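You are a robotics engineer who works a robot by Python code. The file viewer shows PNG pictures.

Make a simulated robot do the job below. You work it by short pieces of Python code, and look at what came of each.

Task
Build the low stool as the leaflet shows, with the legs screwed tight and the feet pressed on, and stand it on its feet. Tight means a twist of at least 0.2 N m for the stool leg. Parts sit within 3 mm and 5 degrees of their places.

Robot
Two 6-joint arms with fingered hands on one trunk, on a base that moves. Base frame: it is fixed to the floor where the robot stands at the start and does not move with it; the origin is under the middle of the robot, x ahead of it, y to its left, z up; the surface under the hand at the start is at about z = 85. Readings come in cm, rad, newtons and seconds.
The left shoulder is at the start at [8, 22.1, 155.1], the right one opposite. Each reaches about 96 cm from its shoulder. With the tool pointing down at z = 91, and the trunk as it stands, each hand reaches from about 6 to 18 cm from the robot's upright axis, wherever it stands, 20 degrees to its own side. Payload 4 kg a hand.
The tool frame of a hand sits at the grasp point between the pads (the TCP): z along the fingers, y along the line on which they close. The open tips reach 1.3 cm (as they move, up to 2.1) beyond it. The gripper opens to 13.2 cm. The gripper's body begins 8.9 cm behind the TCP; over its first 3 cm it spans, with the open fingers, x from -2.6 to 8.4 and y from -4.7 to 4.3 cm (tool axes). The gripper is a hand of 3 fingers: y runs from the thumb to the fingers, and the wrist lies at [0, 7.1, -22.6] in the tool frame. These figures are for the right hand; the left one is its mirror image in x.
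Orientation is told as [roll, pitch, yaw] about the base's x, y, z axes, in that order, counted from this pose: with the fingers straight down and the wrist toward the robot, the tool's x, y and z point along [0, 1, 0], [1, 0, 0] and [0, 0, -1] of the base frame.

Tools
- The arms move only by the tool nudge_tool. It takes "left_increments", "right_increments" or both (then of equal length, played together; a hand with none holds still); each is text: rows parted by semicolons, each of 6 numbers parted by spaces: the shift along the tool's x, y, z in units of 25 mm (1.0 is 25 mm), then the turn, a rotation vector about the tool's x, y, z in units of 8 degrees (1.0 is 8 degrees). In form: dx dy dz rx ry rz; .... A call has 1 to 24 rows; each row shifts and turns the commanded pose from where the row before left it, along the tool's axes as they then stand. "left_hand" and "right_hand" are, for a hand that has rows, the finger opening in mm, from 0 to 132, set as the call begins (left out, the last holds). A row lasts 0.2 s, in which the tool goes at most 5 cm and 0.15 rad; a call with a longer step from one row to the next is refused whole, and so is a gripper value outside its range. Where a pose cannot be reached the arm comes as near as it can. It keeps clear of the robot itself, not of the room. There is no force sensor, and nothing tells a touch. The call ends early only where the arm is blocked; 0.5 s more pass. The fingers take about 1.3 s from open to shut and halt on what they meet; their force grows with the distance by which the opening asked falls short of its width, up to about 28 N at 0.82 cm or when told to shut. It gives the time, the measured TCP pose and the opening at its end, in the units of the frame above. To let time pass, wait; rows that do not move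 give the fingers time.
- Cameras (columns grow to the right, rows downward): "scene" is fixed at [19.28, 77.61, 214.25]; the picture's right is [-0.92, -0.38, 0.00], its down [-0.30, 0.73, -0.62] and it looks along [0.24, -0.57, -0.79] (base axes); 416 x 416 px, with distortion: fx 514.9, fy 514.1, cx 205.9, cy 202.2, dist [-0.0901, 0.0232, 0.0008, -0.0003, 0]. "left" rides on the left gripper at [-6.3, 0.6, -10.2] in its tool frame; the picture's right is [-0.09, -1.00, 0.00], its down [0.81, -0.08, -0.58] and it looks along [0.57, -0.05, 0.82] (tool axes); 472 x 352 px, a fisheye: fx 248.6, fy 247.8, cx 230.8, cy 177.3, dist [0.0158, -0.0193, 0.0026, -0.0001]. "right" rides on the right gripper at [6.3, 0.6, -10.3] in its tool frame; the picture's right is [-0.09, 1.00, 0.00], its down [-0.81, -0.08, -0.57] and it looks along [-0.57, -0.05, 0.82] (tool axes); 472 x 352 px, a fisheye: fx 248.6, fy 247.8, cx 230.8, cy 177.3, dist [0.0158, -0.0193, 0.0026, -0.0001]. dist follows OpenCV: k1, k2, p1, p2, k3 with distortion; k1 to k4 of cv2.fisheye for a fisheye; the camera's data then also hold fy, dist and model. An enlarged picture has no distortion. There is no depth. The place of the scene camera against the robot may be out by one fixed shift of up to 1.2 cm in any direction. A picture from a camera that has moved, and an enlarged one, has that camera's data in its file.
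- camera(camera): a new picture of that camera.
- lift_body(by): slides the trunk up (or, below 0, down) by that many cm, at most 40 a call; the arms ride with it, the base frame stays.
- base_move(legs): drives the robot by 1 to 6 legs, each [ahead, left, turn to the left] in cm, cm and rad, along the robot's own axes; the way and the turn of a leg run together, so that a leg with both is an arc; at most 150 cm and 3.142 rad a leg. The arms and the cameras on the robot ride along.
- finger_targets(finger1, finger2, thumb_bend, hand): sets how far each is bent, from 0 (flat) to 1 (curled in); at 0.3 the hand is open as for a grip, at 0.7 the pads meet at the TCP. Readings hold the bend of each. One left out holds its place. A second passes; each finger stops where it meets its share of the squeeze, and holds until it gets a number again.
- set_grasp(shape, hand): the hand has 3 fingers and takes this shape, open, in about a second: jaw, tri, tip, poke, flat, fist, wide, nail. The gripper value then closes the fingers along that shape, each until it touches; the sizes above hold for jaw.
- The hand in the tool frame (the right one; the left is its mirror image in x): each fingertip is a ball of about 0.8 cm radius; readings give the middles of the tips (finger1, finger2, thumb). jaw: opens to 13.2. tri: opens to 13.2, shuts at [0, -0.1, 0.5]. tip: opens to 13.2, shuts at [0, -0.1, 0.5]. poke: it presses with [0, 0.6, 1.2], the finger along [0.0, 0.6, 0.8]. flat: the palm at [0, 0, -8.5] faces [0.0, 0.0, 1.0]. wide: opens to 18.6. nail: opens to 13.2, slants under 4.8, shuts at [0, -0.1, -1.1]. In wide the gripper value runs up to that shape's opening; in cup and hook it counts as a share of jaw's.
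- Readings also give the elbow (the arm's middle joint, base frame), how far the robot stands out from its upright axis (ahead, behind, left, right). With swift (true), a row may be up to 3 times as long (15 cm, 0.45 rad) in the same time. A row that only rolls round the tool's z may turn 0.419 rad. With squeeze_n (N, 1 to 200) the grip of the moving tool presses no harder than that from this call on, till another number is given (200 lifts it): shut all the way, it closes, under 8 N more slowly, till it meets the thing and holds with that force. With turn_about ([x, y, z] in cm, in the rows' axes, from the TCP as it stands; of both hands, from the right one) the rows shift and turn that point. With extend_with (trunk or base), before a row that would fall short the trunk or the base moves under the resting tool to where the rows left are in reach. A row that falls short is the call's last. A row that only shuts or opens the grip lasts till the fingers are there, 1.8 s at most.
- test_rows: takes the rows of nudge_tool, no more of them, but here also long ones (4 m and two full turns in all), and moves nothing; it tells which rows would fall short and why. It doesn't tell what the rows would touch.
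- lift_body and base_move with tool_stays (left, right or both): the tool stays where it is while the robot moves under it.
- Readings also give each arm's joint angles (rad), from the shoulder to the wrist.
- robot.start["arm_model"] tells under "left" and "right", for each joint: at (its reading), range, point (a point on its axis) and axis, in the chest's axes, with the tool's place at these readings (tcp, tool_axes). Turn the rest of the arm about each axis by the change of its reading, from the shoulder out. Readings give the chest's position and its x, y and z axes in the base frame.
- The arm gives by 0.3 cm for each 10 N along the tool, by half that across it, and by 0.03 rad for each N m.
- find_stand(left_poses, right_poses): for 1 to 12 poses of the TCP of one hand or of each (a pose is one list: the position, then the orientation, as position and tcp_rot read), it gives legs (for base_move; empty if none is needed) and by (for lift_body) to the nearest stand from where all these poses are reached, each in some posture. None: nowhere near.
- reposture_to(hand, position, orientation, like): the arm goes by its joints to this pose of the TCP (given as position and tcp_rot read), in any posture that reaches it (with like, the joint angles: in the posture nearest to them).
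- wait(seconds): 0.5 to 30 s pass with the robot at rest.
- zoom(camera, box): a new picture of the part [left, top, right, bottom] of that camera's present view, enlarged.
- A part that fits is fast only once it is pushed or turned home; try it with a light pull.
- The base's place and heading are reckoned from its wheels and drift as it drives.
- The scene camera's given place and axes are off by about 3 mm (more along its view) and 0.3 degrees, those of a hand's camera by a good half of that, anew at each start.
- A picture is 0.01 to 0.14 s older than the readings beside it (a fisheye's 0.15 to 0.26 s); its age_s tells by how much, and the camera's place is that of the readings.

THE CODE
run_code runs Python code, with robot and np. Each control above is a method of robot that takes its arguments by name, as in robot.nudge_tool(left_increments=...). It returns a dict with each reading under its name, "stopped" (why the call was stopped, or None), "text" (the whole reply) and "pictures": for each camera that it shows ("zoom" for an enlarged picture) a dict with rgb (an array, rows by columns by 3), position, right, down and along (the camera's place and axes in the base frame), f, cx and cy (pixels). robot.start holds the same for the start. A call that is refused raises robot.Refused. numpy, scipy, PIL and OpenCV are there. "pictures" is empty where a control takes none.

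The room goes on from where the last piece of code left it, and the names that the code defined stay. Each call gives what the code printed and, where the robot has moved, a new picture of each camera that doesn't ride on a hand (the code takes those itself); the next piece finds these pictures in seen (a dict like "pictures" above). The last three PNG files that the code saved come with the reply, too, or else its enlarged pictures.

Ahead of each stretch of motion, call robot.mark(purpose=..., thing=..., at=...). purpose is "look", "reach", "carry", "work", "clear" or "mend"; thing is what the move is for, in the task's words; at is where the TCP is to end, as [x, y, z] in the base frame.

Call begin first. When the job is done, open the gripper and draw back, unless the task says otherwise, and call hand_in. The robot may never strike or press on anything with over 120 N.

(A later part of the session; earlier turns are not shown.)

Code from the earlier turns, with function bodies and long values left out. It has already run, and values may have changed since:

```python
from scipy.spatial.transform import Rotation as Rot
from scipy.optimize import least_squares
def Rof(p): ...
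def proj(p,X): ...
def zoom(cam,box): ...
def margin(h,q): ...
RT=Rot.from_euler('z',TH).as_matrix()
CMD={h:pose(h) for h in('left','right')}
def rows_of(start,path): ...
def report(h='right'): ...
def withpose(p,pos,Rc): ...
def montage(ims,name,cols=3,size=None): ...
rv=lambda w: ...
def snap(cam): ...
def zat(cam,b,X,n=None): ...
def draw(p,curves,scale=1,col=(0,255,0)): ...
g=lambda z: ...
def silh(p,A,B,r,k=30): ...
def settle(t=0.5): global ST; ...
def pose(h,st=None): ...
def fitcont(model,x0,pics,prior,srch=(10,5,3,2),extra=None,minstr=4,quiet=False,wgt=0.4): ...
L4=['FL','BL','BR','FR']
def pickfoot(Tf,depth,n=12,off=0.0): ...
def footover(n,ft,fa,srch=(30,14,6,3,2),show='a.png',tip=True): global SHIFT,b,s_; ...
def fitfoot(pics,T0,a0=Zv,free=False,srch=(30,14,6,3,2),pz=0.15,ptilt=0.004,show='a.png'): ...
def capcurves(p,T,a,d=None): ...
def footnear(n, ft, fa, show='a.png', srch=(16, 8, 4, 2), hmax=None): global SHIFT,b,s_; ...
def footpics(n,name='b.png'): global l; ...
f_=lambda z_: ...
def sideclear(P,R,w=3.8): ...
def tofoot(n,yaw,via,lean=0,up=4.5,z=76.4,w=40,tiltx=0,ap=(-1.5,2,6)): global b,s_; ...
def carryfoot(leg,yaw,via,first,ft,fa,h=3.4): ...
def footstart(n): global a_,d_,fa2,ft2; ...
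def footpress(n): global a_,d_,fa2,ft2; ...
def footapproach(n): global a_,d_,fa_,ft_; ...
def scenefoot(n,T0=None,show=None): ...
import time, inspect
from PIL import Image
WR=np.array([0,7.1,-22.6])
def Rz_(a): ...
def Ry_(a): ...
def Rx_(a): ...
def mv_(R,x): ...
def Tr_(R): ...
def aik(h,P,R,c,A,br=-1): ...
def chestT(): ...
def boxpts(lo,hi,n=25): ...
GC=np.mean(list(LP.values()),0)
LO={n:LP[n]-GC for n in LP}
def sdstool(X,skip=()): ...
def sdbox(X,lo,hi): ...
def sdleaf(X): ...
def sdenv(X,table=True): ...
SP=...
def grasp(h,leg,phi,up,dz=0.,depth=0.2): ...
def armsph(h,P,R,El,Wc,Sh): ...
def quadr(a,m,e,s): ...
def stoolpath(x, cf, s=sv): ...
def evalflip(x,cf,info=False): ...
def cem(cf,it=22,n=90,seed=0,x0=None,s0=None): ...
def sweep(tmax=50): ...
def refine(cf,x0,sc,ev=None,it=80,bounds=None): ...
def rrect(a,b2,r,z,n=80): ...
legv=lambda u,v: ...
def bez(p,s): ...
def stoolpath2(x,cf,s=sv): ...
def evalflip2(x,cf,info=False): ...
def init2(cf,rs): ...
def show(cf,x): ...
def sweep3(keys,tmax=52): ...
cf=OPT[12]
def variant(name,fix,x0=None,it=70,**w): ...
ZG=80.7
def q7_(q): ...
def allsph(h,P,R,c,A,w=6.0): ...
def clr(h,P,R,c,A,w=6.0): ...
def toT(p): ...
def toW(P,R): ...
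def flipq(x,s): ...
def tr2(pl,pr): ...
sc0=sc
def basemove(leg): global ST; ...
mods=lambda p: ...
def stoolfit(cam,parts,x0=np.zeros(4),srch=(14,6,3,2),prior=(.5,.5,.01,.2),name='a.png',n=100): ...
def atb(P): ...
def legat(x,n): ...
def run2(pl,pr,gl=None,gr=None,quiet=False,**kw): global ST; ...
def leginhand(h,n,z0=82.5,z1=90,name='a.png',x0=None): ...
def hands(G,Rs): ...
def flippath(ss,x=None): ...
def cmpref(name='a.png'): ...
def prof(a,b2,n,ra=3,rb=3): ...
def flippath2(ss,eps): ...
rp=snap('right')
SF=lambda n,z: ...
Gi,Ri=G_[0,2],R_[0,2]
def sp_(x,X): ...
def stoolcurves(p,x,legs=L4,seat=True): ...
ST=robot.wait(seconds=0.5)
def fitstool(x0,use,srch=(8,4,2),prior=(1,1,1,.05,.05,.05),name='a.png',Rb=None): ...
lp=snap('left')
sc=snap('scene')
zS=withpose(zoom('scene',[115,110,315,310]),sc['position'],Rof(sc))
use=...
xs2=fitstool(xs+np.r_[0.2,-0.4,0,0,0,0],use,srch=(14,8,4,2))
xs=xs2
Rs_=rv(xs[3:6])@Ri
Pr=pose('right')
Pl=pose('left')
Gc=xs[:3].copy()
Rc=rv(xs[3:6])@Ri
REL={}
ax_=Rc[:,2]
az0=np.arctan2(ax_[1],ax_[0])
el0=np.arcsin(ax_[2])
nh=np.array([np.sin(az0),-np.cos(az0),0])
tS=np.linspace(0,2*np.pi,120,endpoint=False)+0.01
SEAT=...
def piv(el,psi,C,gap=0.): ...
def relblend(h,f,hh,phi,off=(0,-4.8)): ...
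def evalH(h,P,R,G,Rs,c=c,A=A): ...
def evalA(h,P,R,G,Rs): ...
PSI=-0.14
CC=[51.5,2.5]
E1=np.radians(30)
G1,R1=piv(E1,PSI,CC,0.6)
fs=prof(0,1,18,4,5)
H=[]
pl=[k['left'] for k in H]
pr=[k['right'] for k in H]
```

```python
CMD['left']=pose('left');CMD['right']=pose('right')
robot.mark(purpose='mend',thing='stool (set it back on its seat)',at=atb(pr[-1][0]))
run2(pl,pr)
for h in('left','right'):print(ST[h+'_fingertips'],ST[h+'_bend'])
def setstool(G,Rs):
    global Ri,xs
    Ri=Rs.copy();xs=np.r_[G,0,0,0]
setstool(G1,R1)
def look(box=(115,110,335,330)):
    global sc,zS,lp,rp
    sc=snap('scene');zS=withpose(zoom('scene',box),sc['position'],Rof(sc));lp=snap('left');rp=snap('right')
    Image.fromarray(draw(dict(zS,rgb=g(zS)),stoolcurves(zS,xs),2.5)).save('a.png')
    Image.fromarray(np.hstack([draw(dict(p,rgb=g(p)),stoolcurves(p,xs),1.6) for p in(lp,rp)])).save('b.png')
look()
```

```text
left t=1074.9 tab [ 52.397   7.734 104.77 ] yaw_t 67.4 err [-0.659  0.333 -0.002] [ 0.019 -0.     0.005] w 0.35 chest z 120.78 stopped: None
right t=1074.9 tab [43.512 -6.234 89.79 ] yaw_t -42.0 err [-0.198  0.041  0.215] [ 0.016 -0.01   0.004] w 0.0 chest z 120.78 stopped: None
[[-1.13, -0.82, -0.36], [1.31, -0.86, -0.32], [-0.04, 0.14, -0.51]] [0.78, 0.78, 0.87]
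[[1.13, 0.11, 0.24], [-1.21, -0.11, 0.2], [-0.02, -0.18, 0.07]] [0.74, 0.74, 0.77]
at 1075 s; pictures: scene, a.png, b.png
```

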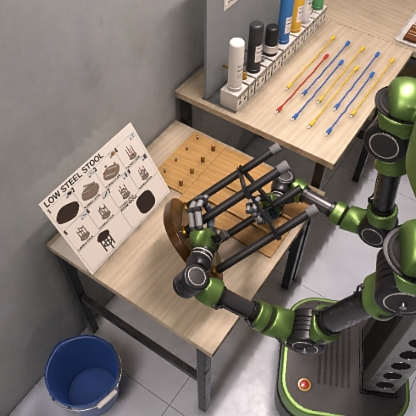

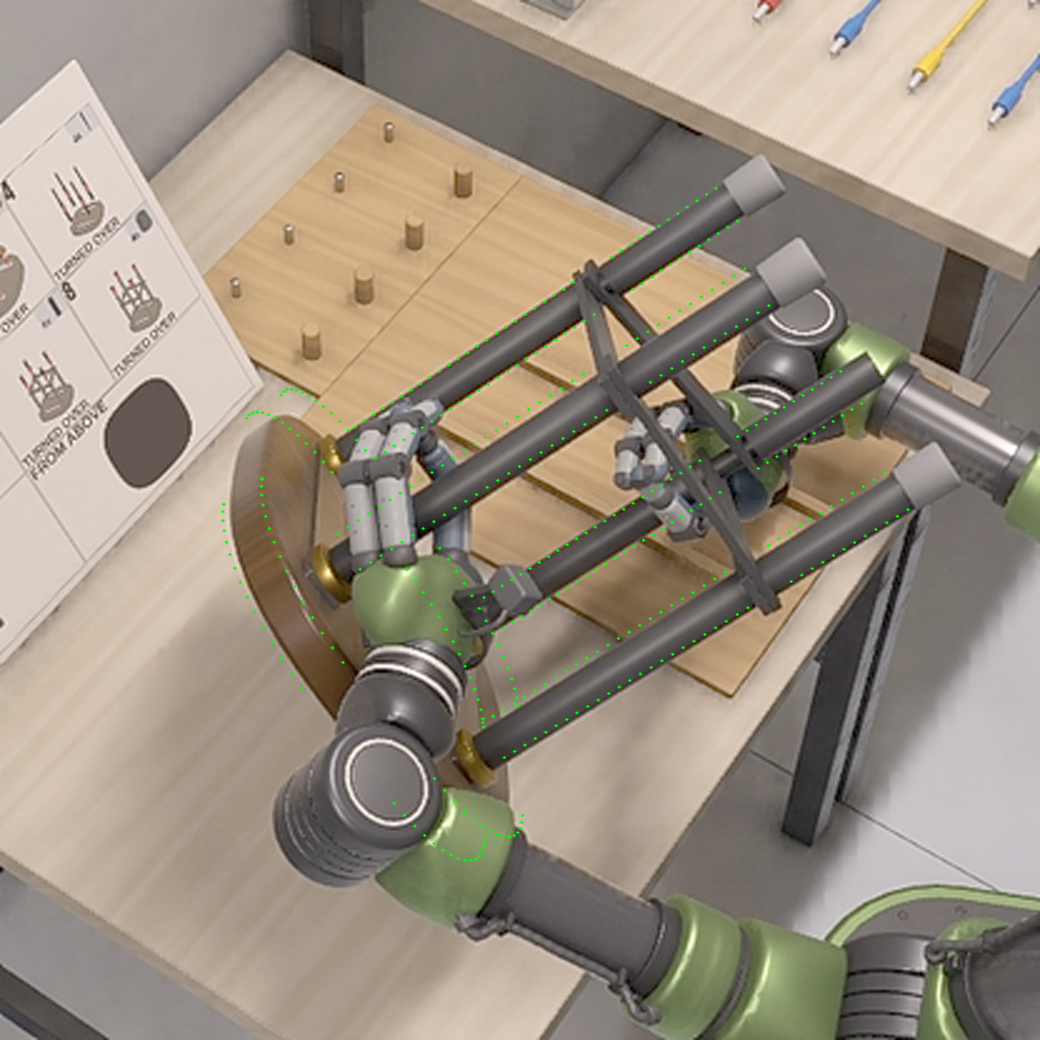

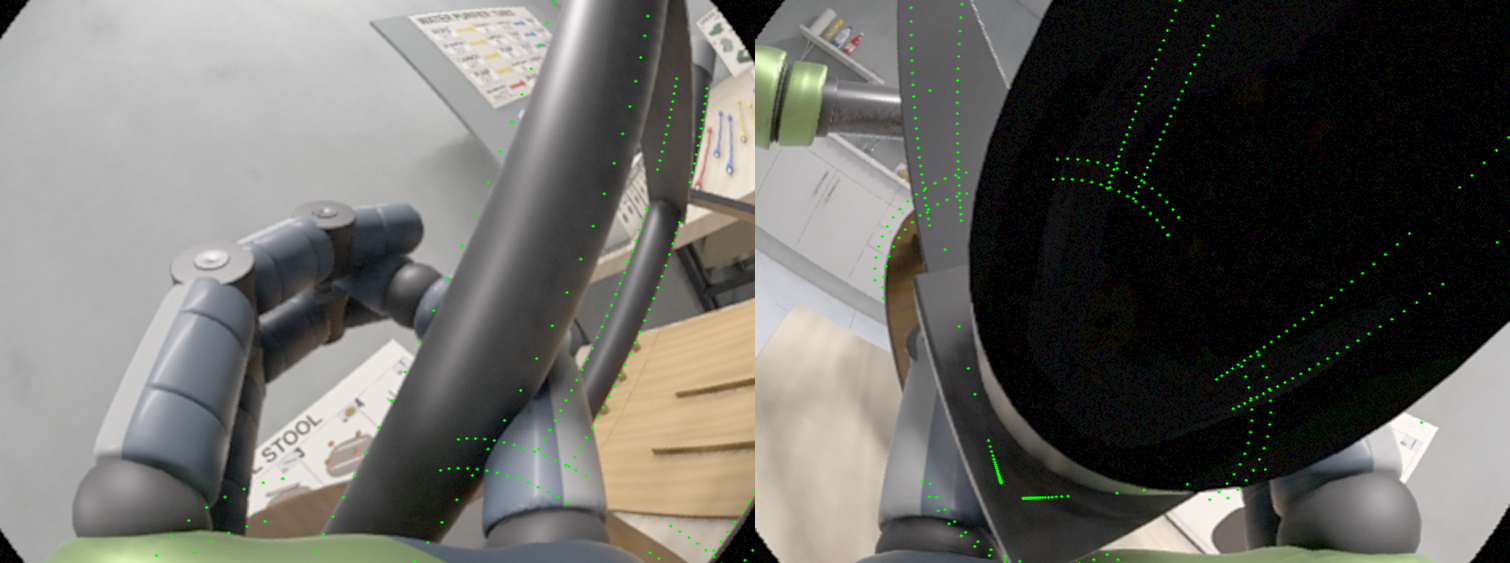

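```python
def sup(a,b2,n,z,k=120,t=None):
    t=np.linspace(0,2*np.pi,k,endpoint=False) if t is None else t;c_,s2=np.cos(t),np.sin(t);r=(np.abs(c_/a)**n+np.abs(s2/b2)**n)**(-1/n);return np.c_[r*c_,r*s2,0*t+z-ZG]
mdl=lambda x,k:[(np.r_[GC+x[3:5],ZG]+sup(x[0],x[1],x[2],72.85,t=np.radians(np.linspace(a0,a1,40)))@rv([0,0,-0.015]).T)@RT.T for a0,a1 in((-175,-100),(-70,-10),(0,50))]+[(np.r_[GC+x[3:5],ZG]+sup(x[0],x[1],x[2],70.4,t=np.radians(np.linspace(70,170,50)))@rv([0,0,-0.015]).T)@RT.T]
xo=fitcont(mdl,[13.5,16.5,2.8,0,0],[sc0],np.array([.5,.5,.5,.2,.2]),srch=(4,3,2),minstr=3);print(xo)
im=draw(dict(sc0,rgb=g(sc0)),mdl(xo,0),6);Image.fromarray(im[200*6:330*6,125*6:255*6]).save('c.png')
use=[(zS,[('BL',85,92.5),('BL',95.5,103.5),('BR',82,92),('BR',95.5,103.5),('FL',76,92),('FL',95.5,103.5),('FR',82,88)]),(lp,[('BL',83,90),('BR',82,92)])]
xs=fitstool(xs+np.r_[-0.4,0.2,0,0,0,0],use,srch=(14,8,4,2),name='b.png');print(xs)
SEAT=np.concatenate([sup(xo[0]-d,xo[1]-d,xo[2],z) for z,d in((70,0.4),(70.4,0),(72.85,0))])
def stoolstate():
    Rs_=rv(xs[3:6])@Ri;X=xs[:3]+SEAT@Rs_.T;print('G',xs[:3],'elev',np.degrees(np.arcsin(Rs_[2,2])).round(1),'az',np.degrees(np.arctan2(Rs_[1,2],Rs_[0,2])).round(1),'lowest',X[X[:,2].argmin()],'g in stool',-Rs_[2])
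    for h in('left','right'):
        P,R=toT(pose(h));a=R.T@(xs[:3]+Rs_@np.r_[LO[cf[h]],0]-P);d=R.T@Rs_[:,2];print(h,'  leg in tool at x=0',a-d*a[0]/d[0],'dir',d,'height',round(ZG-a[0]/d[0],1))
stoolstate()
def stoolcurves(p,x,legs=L4,seat=True):
    cs=[]
    for n in legs:
        cs+=silh(p,sp_(x,SF(n,75))[0],sp_(x,SF(n,92.5))[0],1.24,24)+silh(p,sp_(x,SF(n,95.5))[0],sp_(x,SF(n,103.5))[0],1.25,12)
    if seat: cs+=[sp_(x,SEAT[:120]),sp_(x,SEAT[240:])]
    return cs
Image.fromarray(draw(dict(zS,rgb=g(zS)),stoolcurves(zS,xs),2.5)).save('a.png')
```

```text
fit {0: (166, 0.28)}
[13.589 15.675  2.701  0.013 -0.042]
fit {0: (380, 0.2), 1: (102, 0.28)}
[48.236  3.673 90.579  0.026 -0.031  0.034]
G [48.236  3.673 90.579] elev 27.7 az -124.9 lowest [51.234  3.804 71.909] g in stool [-0.713 -0.525 -0.465]
left   leg in tool at x=0 [ 0.    -2.016 -5.209] dir [-0.831 -0.349  0.434] height 80.7
right   leg in tool at x=0 [ 0.    -0.965 -6.469] dir [ 0.832  0.361 -0.422] height 92.3
at 1075 s; pictures: c.png, b.png, a.png
```

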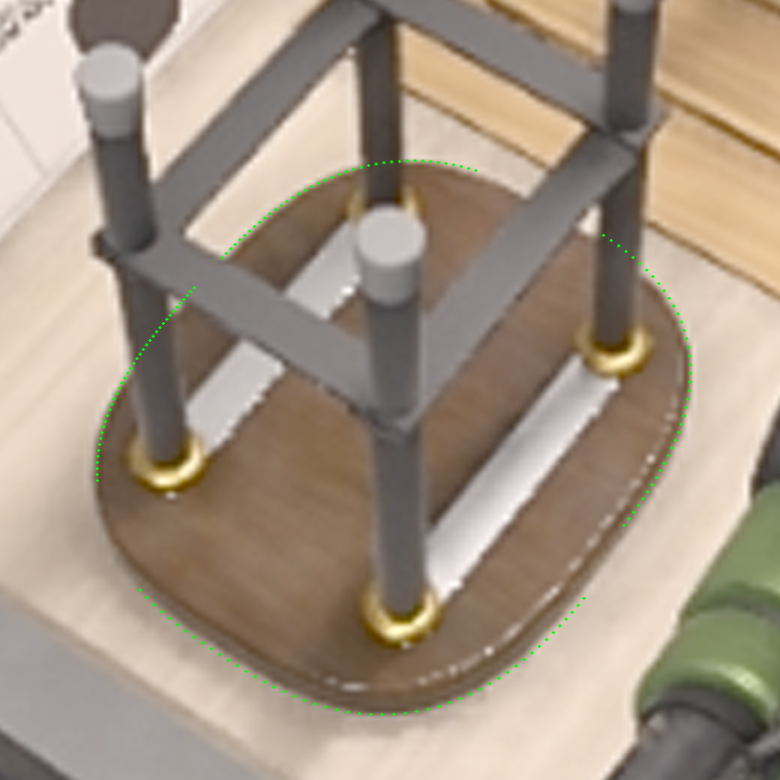

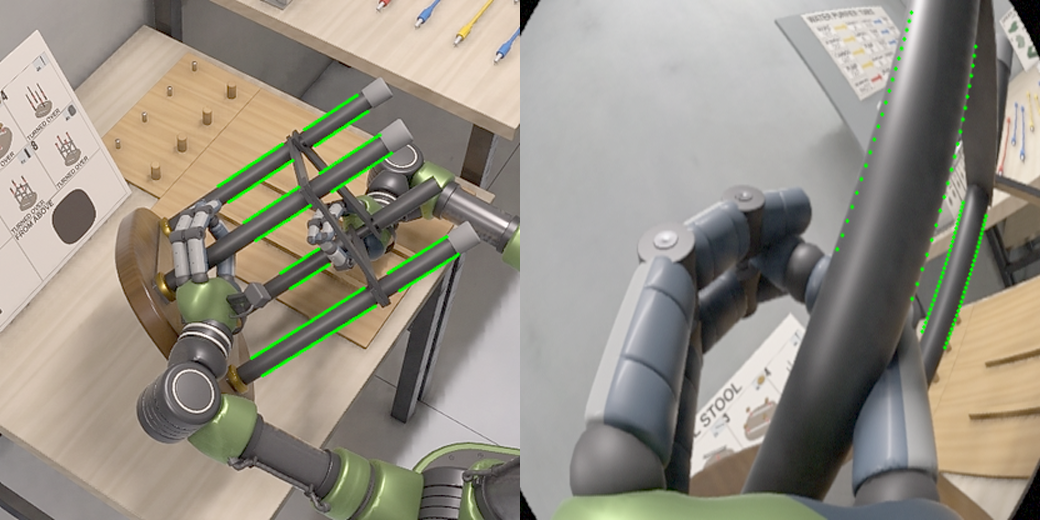

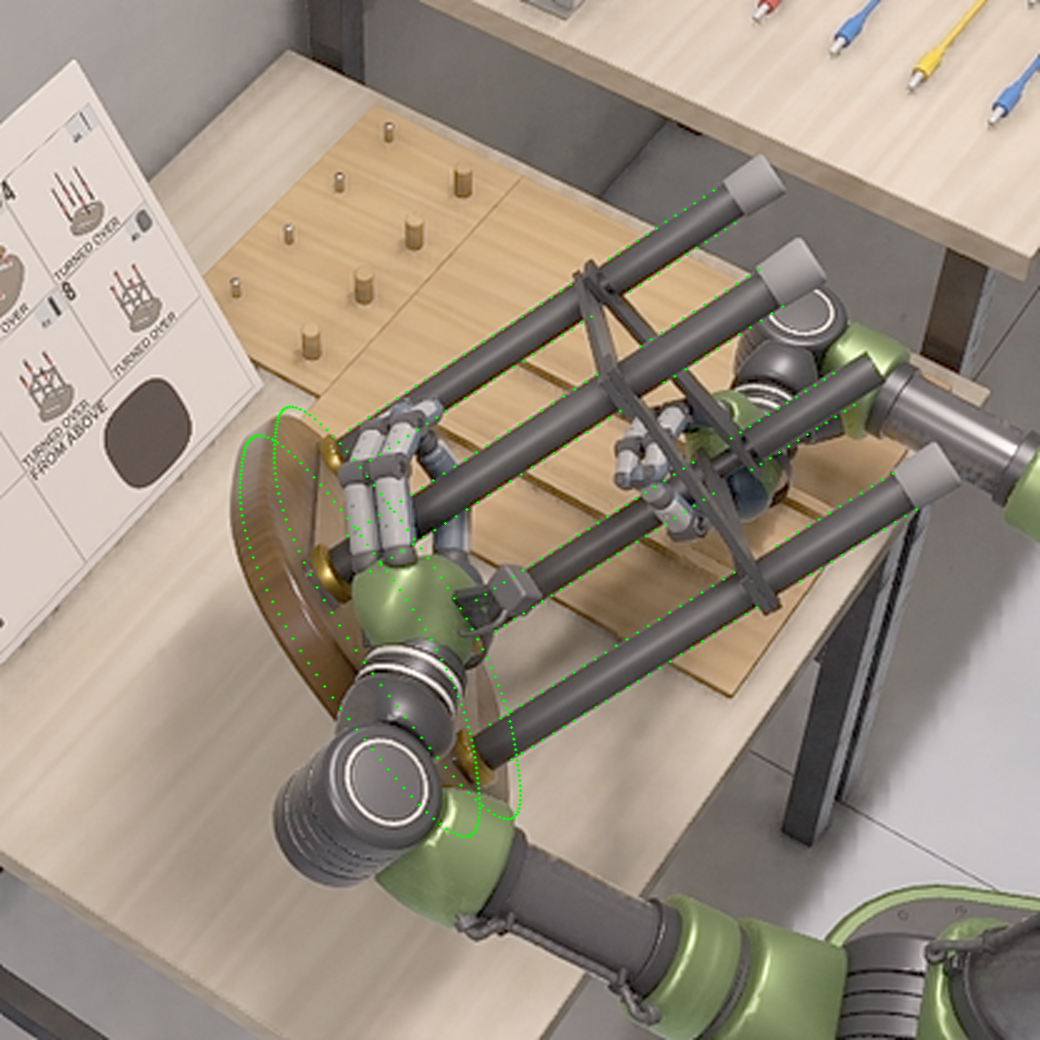

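```python
Rc=rv(xs[3:6])@Ri;Gc=xs[:3]-0.5*Rc[:,2]
REL={}
for h in('left','right'):
    P,R=toT(pose(h));REL[h]=((P-Gc)@Rc,Rc.T@R)
CMD['left']=pose('left');CMD['right']=pose('right')
ax_=Rc[:,2];az0=np.arctan2(ax_[1],ax_[0]);el0=np.arcsin(ax_[2]);nh=np.array([np.sin(az0),-np.cos(az0),0])
R45=rv(nh*(np.radians(45)-el0))@Rc;eP=SEAT[(SEAT@R45.T)[:,2].argmin()];C0=Gc+Rc@eP;gap0=(Gc+SEAT@Rc.T)[:,2].min()-70;print(C0,gap0)
e0=np.degrees(el0);sm=lambda x:(lambda t:t*t*(3-2*t))(np.clip(x,0,1))
def pivstate(e):
    gap=gap0+(-0.25-gap0)*sm((e-e0)/5.5)+0.25*sm((e-50)/30)
    G,Rs=piv(np.radians(e),0,C0[:2],gap);o={}
    fl=sm((e-33)/20);p,R=relblend('left',fl,82.5,np.radians(149),off=(0.5-0.4*sm((e-75)/15),-4.6));o['left']=(G+Rs@p,Rs@R)
    fr=sm((e-34)/30);p,R=relblend('right',fr,86.,np.radians(-118),off=(0,-4.4));o['right']=(G+Rs@p,Rs@R)
    return G,Rs,o
for e in [e0,30,32,34,37,40,44,48,53,60,70,80,90]:
    G,Rs,o=pivstate(e);print(round(e),(G+SEAT@Rs.T)[:,2].min().round(1),sdenv(G+SEAT@Rs.T,False).min().round(1),[evalA(h,*o[h],G,Rs) for h in('left','right')])
print(G,np.degrees(np.arctan2(Rs[1,0],Rs[0,0])))
es=np.r_[prof(e0,35,8,2,0.1),prof(35,54,14,0.1,3)];H=[pivstate(e)[2] for e in es];pl=[toW(*k['left']) for k in H];pr=[toW(*k['right']) for k in H];print(tr2(pl,pr))
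print([max(np.linalg.norm(r_[:3])*2.5 for r_ in rows_of(CMD[h],p_)) for h,p_ in(('left',pl),('right',pr))],[max(np.linalg.norm(r_[3:])*0.1396 for r_ in rows_of(CMD[h],p_)) for h,p_ in(('left',pl),('right',pr))])
```

```text
[51.486  4.167 71.676] 1.6762740485970795
28 71.7 6.3 [(0.34, (10, 16.9), -2.3, 3.3, 31.0), (0.17, (7, 2.5), -0.9, 10.9, 13.0)]
30 71.0 6.3 [(0.34, (10, 16.5), -2.3, 3.4, 31.0), (0.18, (7, 3.0), -0.9, 11.1, 13.0)]
32 70.0 6.2 [(0.33, (10, 16.1), -2.3, 3.5, 31.0), (0.19, (7, 3.1), -0.9, 11.2, 13.0)]
34 69.8 6.3 [(0.33, (10, 15.9), -2.2, 3.5, 32.0), (0.2, (7, 3.9), -0.9, 11.4, 13.0)]
37 69.8 6.5 [(0.37, (9, 15.8), -1.5, 4.0, 32.0), (0.21, (7, 5.1), -0.9, 11.6, 14.0)]
40 69.8 6.7 [(0.44, (9, 15.9), -0.2, 5.2, 31.0), (0.2, (9, 5.6), -0.8, 11.5, 15.0)]
44 69.8 6.9 [(0.55, (9, 16.4), 2.0, 7.2, 30.0), (0.18, (9, 4.9), -0.3, 11.3, 17.0)]
48 69.8 7.1 [(0.64, (9, 16.9), 2.6, 8.8, 29.0), (0.16, (9, 4.1), 0.4, 11.4, 19.0)]
53 69.8 7.4 [(0.67, (9, 16.7), 1.5, 8.5, 29.0), (0.13, (7, 2.5), 0.5, 12.0, 21.0)]
60 69.8 7.7 [(0.65, (9, 15.6), 1.5, 8.3, 31.0), (0.11, (7, 0.8), 1.8, 13.4, 24.0)]
70 69.9 8.2 [(0.64, (9, 14.1), 1.5, 8.1, 33.0), (0.16, (7, 2.8), 2.2, 14.9, 25.0)]
80 70.0 7.9 [(0.62, (4, 11.9), 1.6, 7.9, 36.0), (0.21, (10, 3.7), 2.2, 15.9, 27.0)]
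90 70.0 6.9 [(0.59, (4, 8.0), 1.7, 7.8, 40.0), (0.24, (11, 4.4), 2.2, 16.0, 28.0)]
[58.491 18.395 80.7  ] 18.788397062691857
every row is in reach
left fingertips at the last pose, as now bent (base frame): [[61.7, 3.9, 97.8], [62.7, 4.9, 95.8], [62.3, 5.3, 97.3]]
right fingertips at the last pose, as now bent (base frame): [[48.1, -8.2, 89.3], [49.1, -7.6, 87.2], [48.4, -8.0, 88.1]]
[np.float64(0.8429490654025642), np.float64(0.6537326545284129)] [np.float64(0.06392802953770972), np.float64(0.040928960800077095)]
at 1075 s; pictures: scene
```

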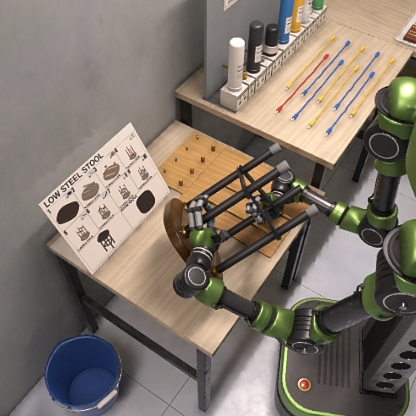

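```python
exec(inspect.getsource(pivstate).replace("sm((e-34)/30)","sm((e-33)/46)"))
print([(e,evalA('right',*pivstate(e)[2]['right'],*pivstate(e)[:2])[:2]) for e in (45,50,55,60,65,70,80)])
es=np.r_[prof(e0,35,7,2,0.1),prof(35,54,13,0.1,3)];H=[pivstate(e)[2] for e in es];pl=[toW(*k['left']) for k in H];pr=[toW(*k['right']) for k in H]
robot.mark(purpose='mend',thing='stool (set it back on its seat)',at=atb(pr[-1][0]))
run2(pl,pr)
for h in('left','right'):print(ST[h+'_fingertips'],ST[h+'_bend'])
setstool(*pivstate(54)[:2]);look((100,110,320,330))
```

```text
[(45, (0.21, (9, 5.8))), (50, (0.2, (9, 5.6))), (55, (0.19, (9, 5.4))), (60, (0.18, (10, 4.5))), (65, (0.17, (10, 3.8))), (70, (0.18, (10, 3.5))), (80, (0.21, (10, 3.7)))]
left t=1079.5 tab [59.65  18.385 97.83 ] yaw_t 79.0 err [-0.287  0.451  1.327] [ 0.007  0.026 -0.042] w 0.03 chest z 120.83 stopped: None
right t=1079.5 tab [48.574  2.055 89.67 ] yaw_t -19.1 err [-0.145 -0.041 -0.238] [-0.034  0.011 -0.004] w 0.0 chest z 120.83 stopped: None
[[-1.18, -0.94, -0.02], [1.23, -0.88, -0.03], [-0.03, 0.88, -0.29]] [0.77, 0.78, 0.74]
[[1.13, 0.11, 0.24], [-1.21, -0.11, 0.2], [-0.02, -0.18, 0.07]] [0.74, 0.74, 0.76]
at 1082 s; pictures: scene, a.png, b.png
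```

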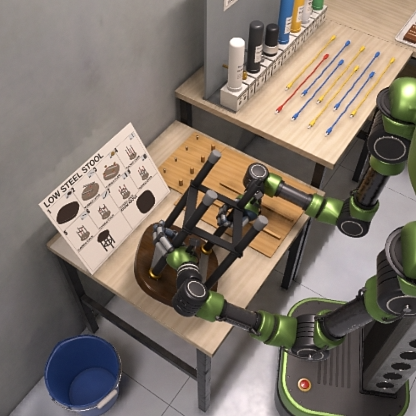

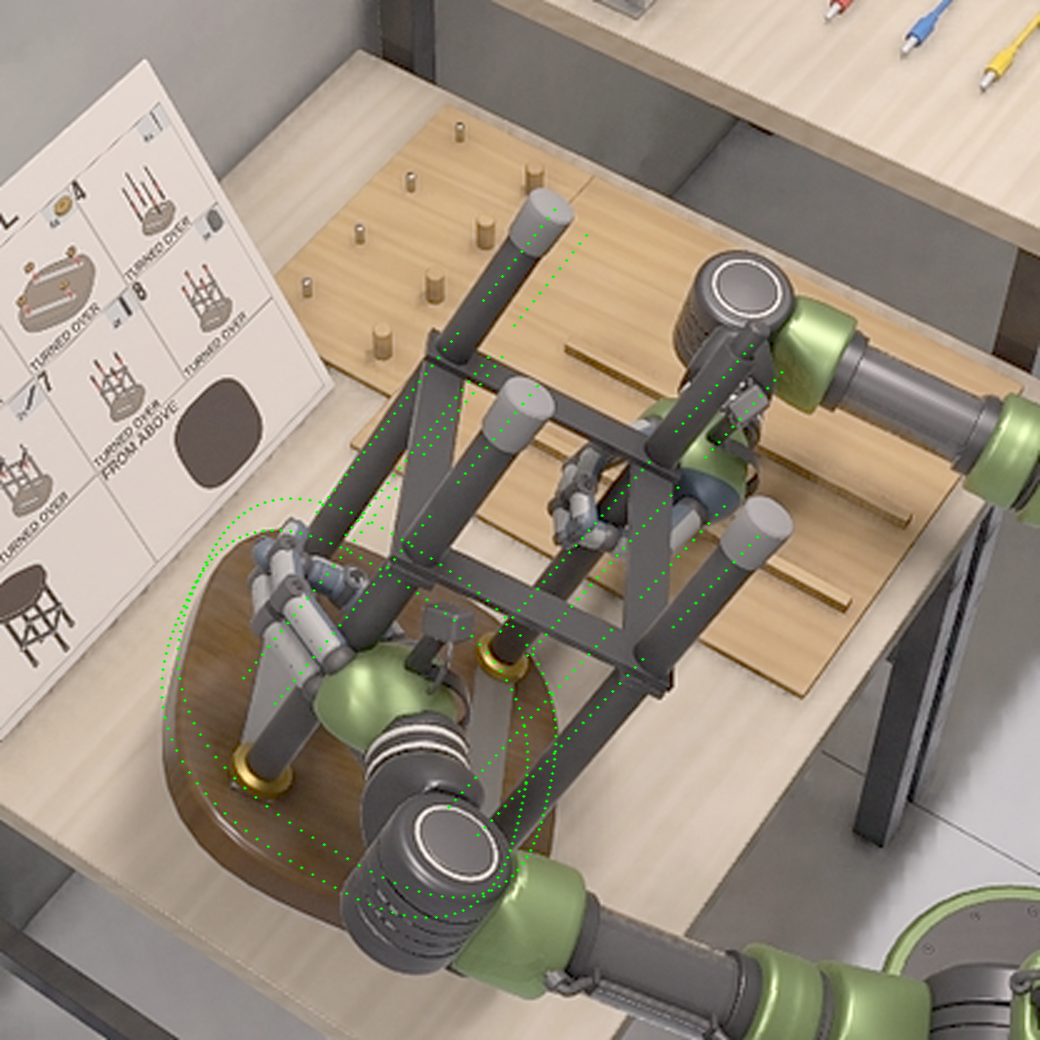

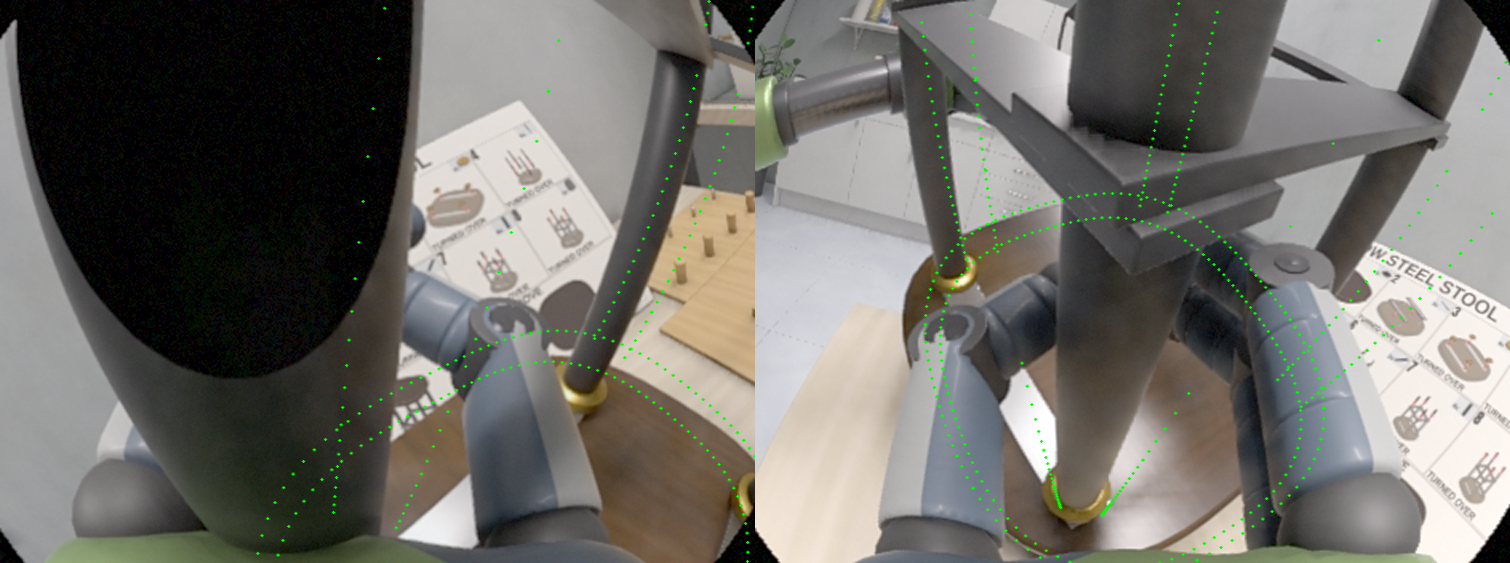

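```python
settle();report('left');report('right');look((100,110,320,330))
def clickfit(p,obs,scale,extra=()):
    f=lambda x:np.r_[np.concatenate([proj(p,sp_(x,X))-((np.array(p_)+.5)/scale-.5) for X,p_ in obs]),np.concatenate([[0]]+[(proj(q_,sp_(x,X))-((np.array(p_)+.5)/s2-.5))*0.5 for q_,X,p_,s2 in extra])]
    r=least_squares(f,xs);print(r.x,np.abs(r.fun).max());return r.x
xs=clickfit(zS,[(SF('BL',107.1),(527,400)),(SF('BR',107.1),(549,207)),(SF('FL',107.1),(765,521)),(SF('BL',73.9),(262,770)),(SF('FR',73.9),(503,657)),(SF('FL',94.5),(654,665)),(SF('BR',94.5),(455,352))],2.5,
   [(rp,SF('FL',73.7),(953-755,272),1.6),(rp,SF('FR',73.7),(1077-755,497),1.6),(lp,SF('BR',73.7),(583,397),1.6)])
stoolstate()
Image.fromarray(draw(dict(zS,rgb=g(zS)),stoolcurves(zS,xs),2.5)).save('a.png')
Image.fromarray(np.hstack([draw(dict(p,rgb=g(p)),stoolcurves(p,xs),1.6) for p in(lp,rp)])).save('b.png')
for h in('left','right'):print(ST[h+'_fingertips'],ST[h+'_bend'])
```

```text
left t=1084.4 tab [59.648 18.395 97.82 ] yaw_t 79.1 err [-0.289  0.46   1.317] [ 0.004  0.025 -0.041] w 0.03 chest z 120.83 stopped: None
right t=1084.4 tab [48.567  2.044 89.68 ] yaw_t -19.1 err [-0.152 -0.053 -0.228] [-0.034  0.011 -0.004] w 0.0 chest z 120.83 stopped: None
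[52.043 12.978 86.846 -0.127 -0.009  0.106] 1.9129526619110493
G [52.043 12.978 86.846] elev 59.7 az -125.8 lowest [50.746  4.838 70.141] g in stool [-0.446 -0.236 -0.863]
left   leg in tool at x=0 [ 0.     0.845 -7.889] dir [-0.996  0.083  0.026] height 85.6
right   leg in tool at x=0 [ 0.    -0.319 -3.386] dir [ 0.951  0.241 -0.192] height 89.2
[[-1.18, -0.94, -0.02], [1.23, -0.88, -0.03], [-0.03, 0.88, -0.29]] [0.77, 0.78, 0.74]
[[1.13, 0.11, 0.24], [-1.21, -0.11, 0.2], [-0.02, -0.18, 0.07]] [0.74, 0.74, 0.76]
at 1087 s; pictures: scene, a.png, b.png
```

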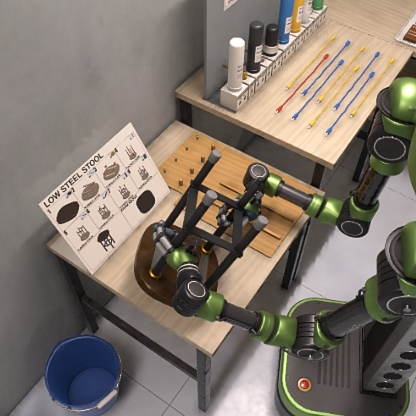

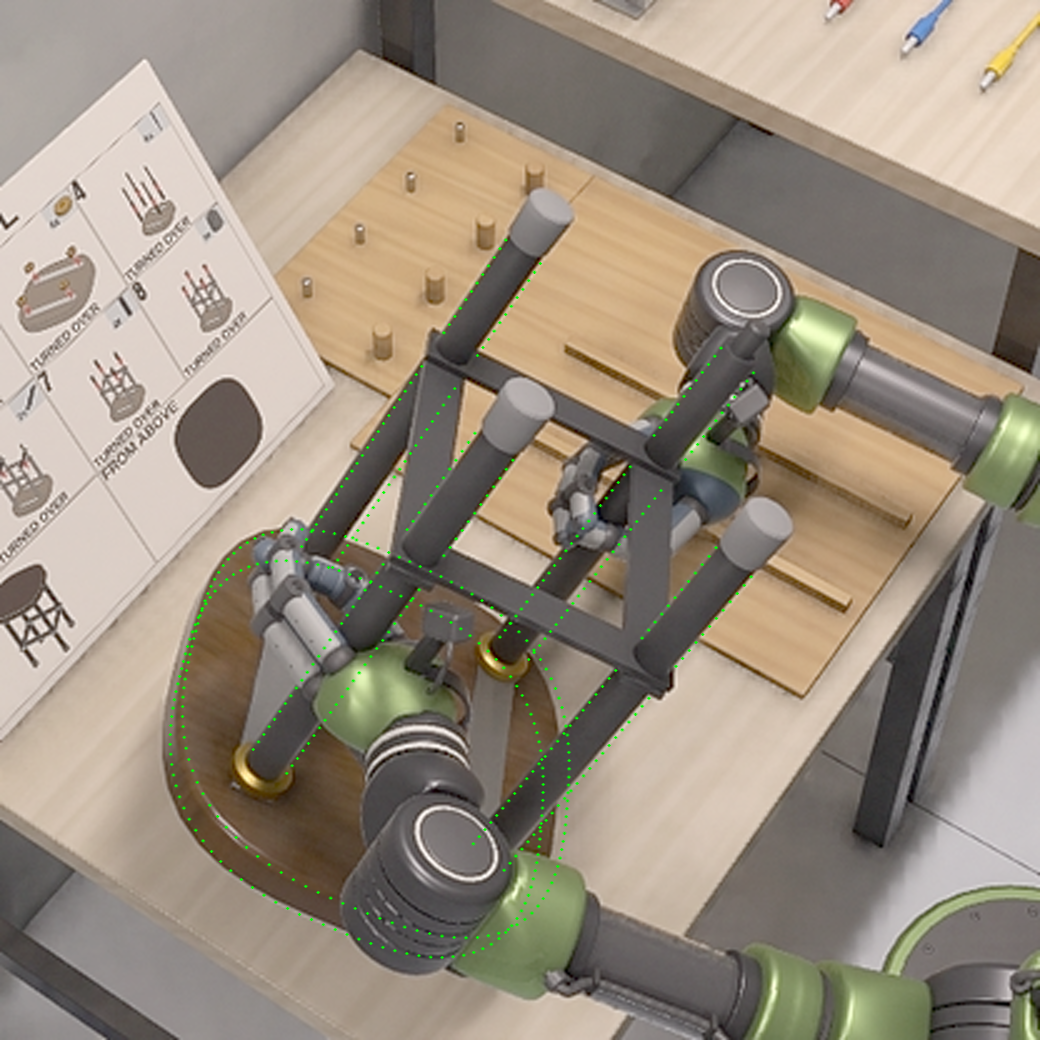

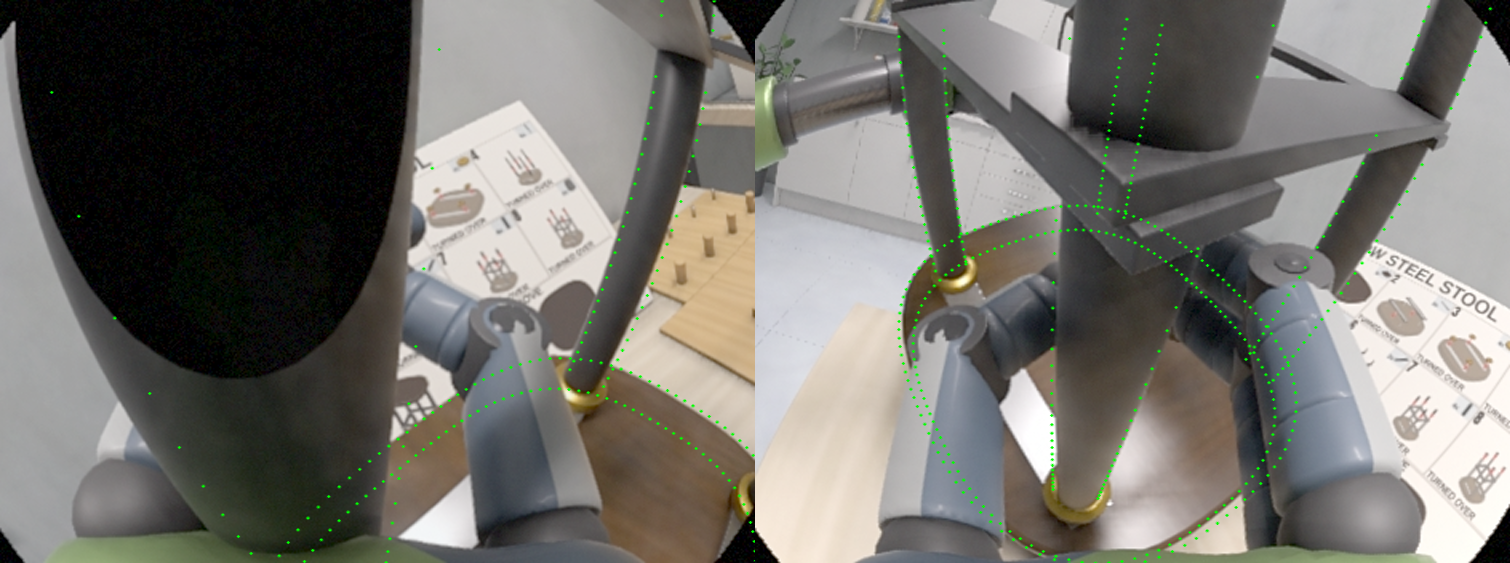

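```python
Rc=rv(xs[3:6])@Ri;Gc=xs[:3].copy()
for h in('left','right'):
    CMD[h]=pose(h);P,R=toT(pose(h));REL[h]=((P-Gc)@Rc,Rc.T@R)
ax_=Rc[:,2];az0=np.arctan2(ax_[1],ax_[0]);el0=np.arcsin(ax_[2]);nh=np.array([np.sin(az0),-np.cos(az0),0]);e0=np.degrees(el0)
R45=rv(nh*(np.radians(45)-el0))@Rc;eP=SEAT[(SEAT@R45.T)[:,2].argmin()];C0=Gc+Rc@eP;gap0=(Gc+SEAT@Rc.T)[:,2].min()-70;print(C0,gap0)
def pivstate(e):
    G,Rs=piv(np.radians(e),0,C0[:2],gap0*(1-sm((e-e0)/10)));o={}
    p,R=relblend('left',sm((e-78)/12),84.5,np.radians(149),off=(0.2,-6.0));o['left']=(G+Rs@p,Rs@R)
    p,R=relblend('right',sm((e-e0)/(90-e0)),86.,np.radians(-122),off=(0,-4.2));o['right']=(G+Rs@p,Rs@R)
    return G,Rs,o
for e in [e0,65,70,75,80,85,90]:
    G,Rs,o=pivstate(e);print(round(e),sdenv(G+SEAT@Rs.T,False).min().round(1),[evalA(h,*o[h],G,Rs) for h in('left','right')])
print(G,np.degrees(np.arctan2(Rs[1,0],Rs[0,0])))
es=prof(e0,90,16,3,7);H=[pivstate(e)[2] for e in es];pl=[toW(*k['left']) for k in H];pr=[toW(*k['right']) for k in H]
robot.mark(purpose='mend',thing='stool (set it back on its seat)',at=atb(pr[-1][0]))
run2(pl,pr);settle()
for h in('left','right'):print(ST[h+'_fingertips'],ST[h+'_bend'])
setstool(*pivstate(90)[:2]);look((100,120,310,330))
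```

```text
[50.498  4.312 70.27 ] 0.14131204838182043
60 8.1 [(0.59, (10, 17.4), -1.9, 7.8, 30.0), (0.18, (9, 5.8), 2.3, 14.4, 20.0)]
65 8.3 [(0.58, (9, 16.6), -1.9, 7.7, 32.0), (0.18, (10, 5.6), 2.2, 14.7, 21.0)]
70 8.6 [(0.58, (9, 15.8), -1.9, 7.6, 33.0), (0.17, (10, 5.0), 2.0, 14.9, 23.0)]
75 8.8 [(0.57, (9, 15.0), -1.9, 7.5, 35.0), (0.17, (10, 4.6), 1.9, 15.2, 25.0)]
80 9.0 [(0.57, (9, 14.1), -1.8, 7.4, 36.0), (0.16, (10, 4.4), 2.1, 15.5, 27.0)]
85 8.9 [(0.66, (4, 12.3), -0.9, 7.6, 35.0), (0.17, (10, 4.6), 2.3, 16.0, 28.0)]
90 8.6 [(0.72, (4, 10.0), -0.4, 7.8, 35.0), (0.18, (11, 4.5), 2.4, 15.9, 29.0)]
[56.309 18.885 80.7  ] 26.259934724183083
left t=1091.4 tab [64.843 29.839 84.66 ] yaw_t 86.4 err [-0.175 -0.147  0.16 ] [0.015 0.012 0.02 ] w 0.03 chest z 120.81 stopped: None
right t=1091.4 tab [54.159 11.262 86.09 ] yaw_t -5.9 err [ 0.163 -0.029  0.09 ] [ 0.002 -0.001 -0.003] w 0.0 chest z 120.81 stopped: None
[[-1.18, -0.94, -0.02], [1.23, -0.88, -0.03], [-0.03, 0.88, -0.29]] [0.78, 0.78, 0.74]
[[1.13, 0.11, 0.24], [-1.21, -0.11, 0.2], [0.0, -0.05, 0.03]] [0.74, 0.74, 0.76]
at 1095 s; pictures: scene, a.png, b.png
```

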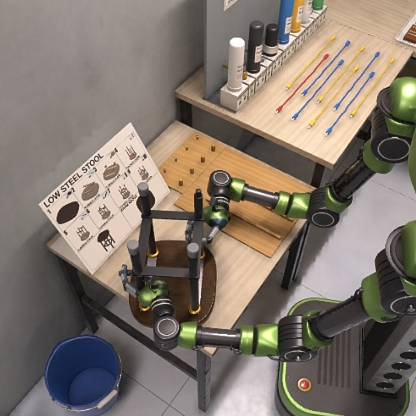

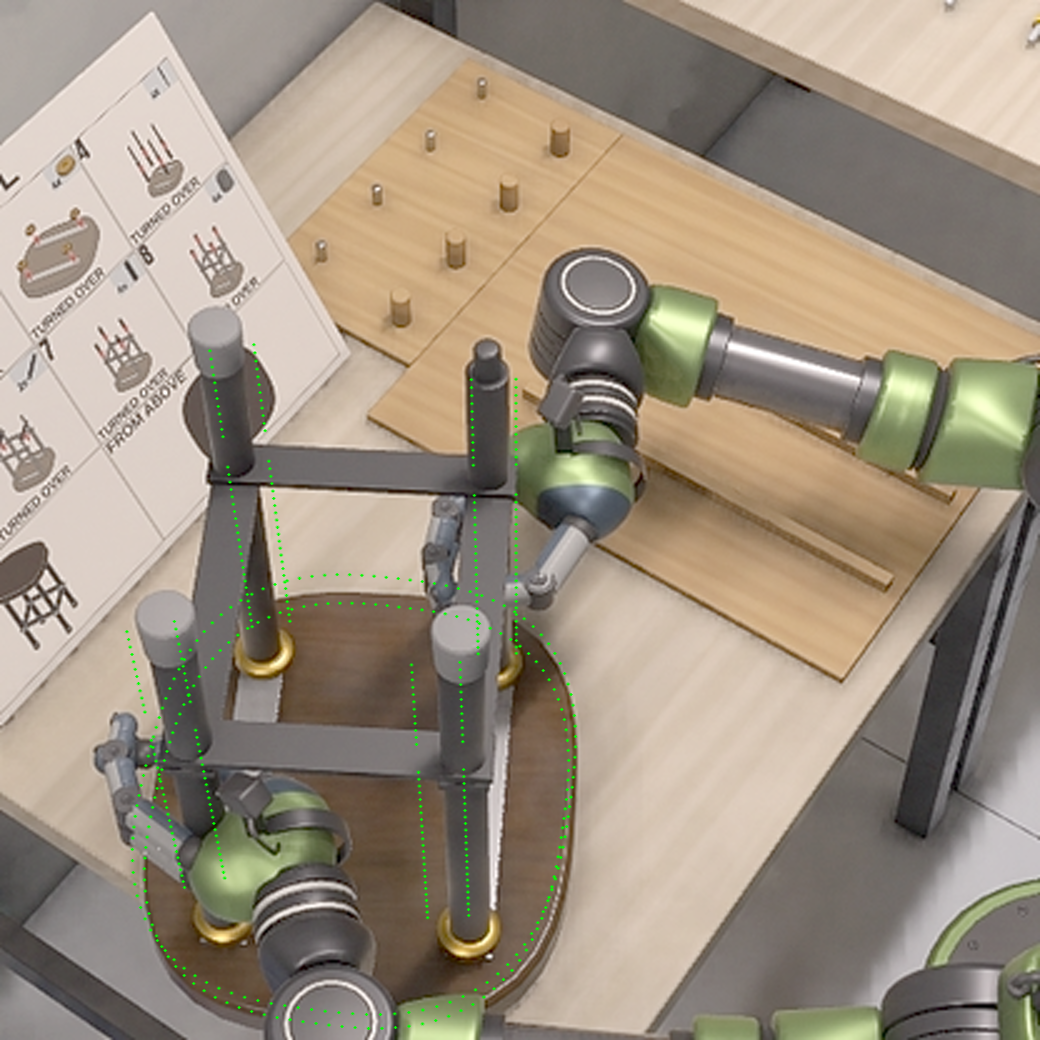

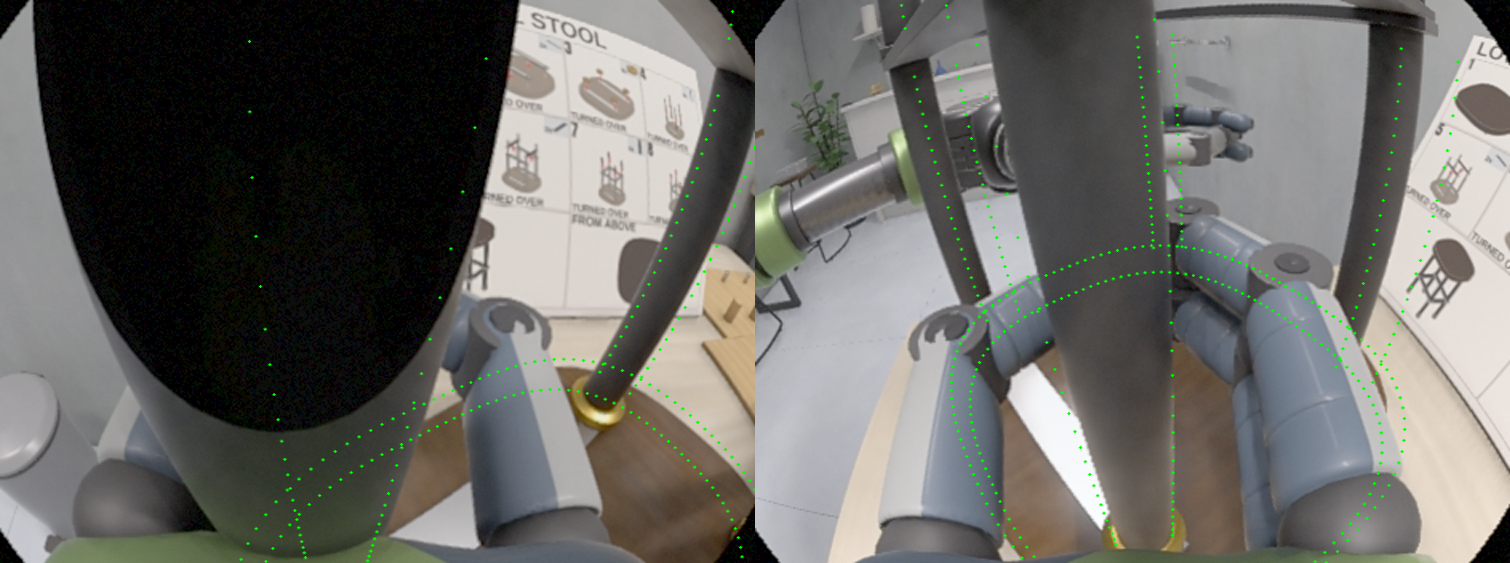

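```python
xs=clickfit(zS,[(SF('BL',107.1),(165,613)),(SF('BR',107.1),(215,327)),(SF('FL',107.1),(460,627)),(SF('FR',106.3),(487,348)),(SF('BL',73.9),(222,920)),(SF('BR',73.9),(265,652)),(SF('FL',73.9),(469,932))],2.5,
   [(lp,SF('BR',73.7),(598,407),1.6)])
use=[(zS,[('BL',95.5,103.5),('BR',75,82),('BR',96.5,103.5),('FL',76,90),('FL',95.5,103.5),('FR',95.5,103)]),(lp,[('BR',76,92)]),(rp,[('BR',82,92),('FL',83,92),('FR',76,92)])]
xs=fitstool(xs,use,srch=(10,6,3,2),prior=(.5,.5,.3,.02,.02,.05),name='b.png');stoolstate();Rs_=rv(xs[3:6])@Ri;print('yaw',np.degrees(np.arctan2(Rs_[1,0],Rs_[0,0])),Rs_[:,2]);print({n:(xs[:3]+Rs_@SF(n,75)).round(1) for n in L4})
Image.fromarray(draw(dict(zS,rgb=g(zS)),stoolcurves(zS,xs),2.5)).save('a.png')
```

```text
[55.144 19.633 81.086  0.004  0.005  0.086] 1.7803092281600073
fit {0: (303, 0.5), 1: (92, 1.39), 2: (208, 0.31)}
G [55.347 19.438 81.086] elev 89.6 az 95.9 lowest [54.159 35.141 70.27 ] g in stool [ 0.003  0.007 -1.   ]
left   leg in tool at x=0 [ 0.     1.126 -7.886] dir [-1.     0.021 -0.014] height 84.5
right   leg in tool at x=0 [ 0.    -0.088 -3.814] dir [ 1.    -0.001  0.009] height 85.6
yaw 31.331425356605415 [-0.001  0.007  1.   ]
{'FL': array([44.1, 23.8, 75.3]), 'BL': array([57. , 31.4, 75.3]), 'BR': array([66.6, 15. , 75.4]), 'FR': array([53.7,  7.4, 75.5])}
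at 1095 s; pictures: b.png, a.png
```

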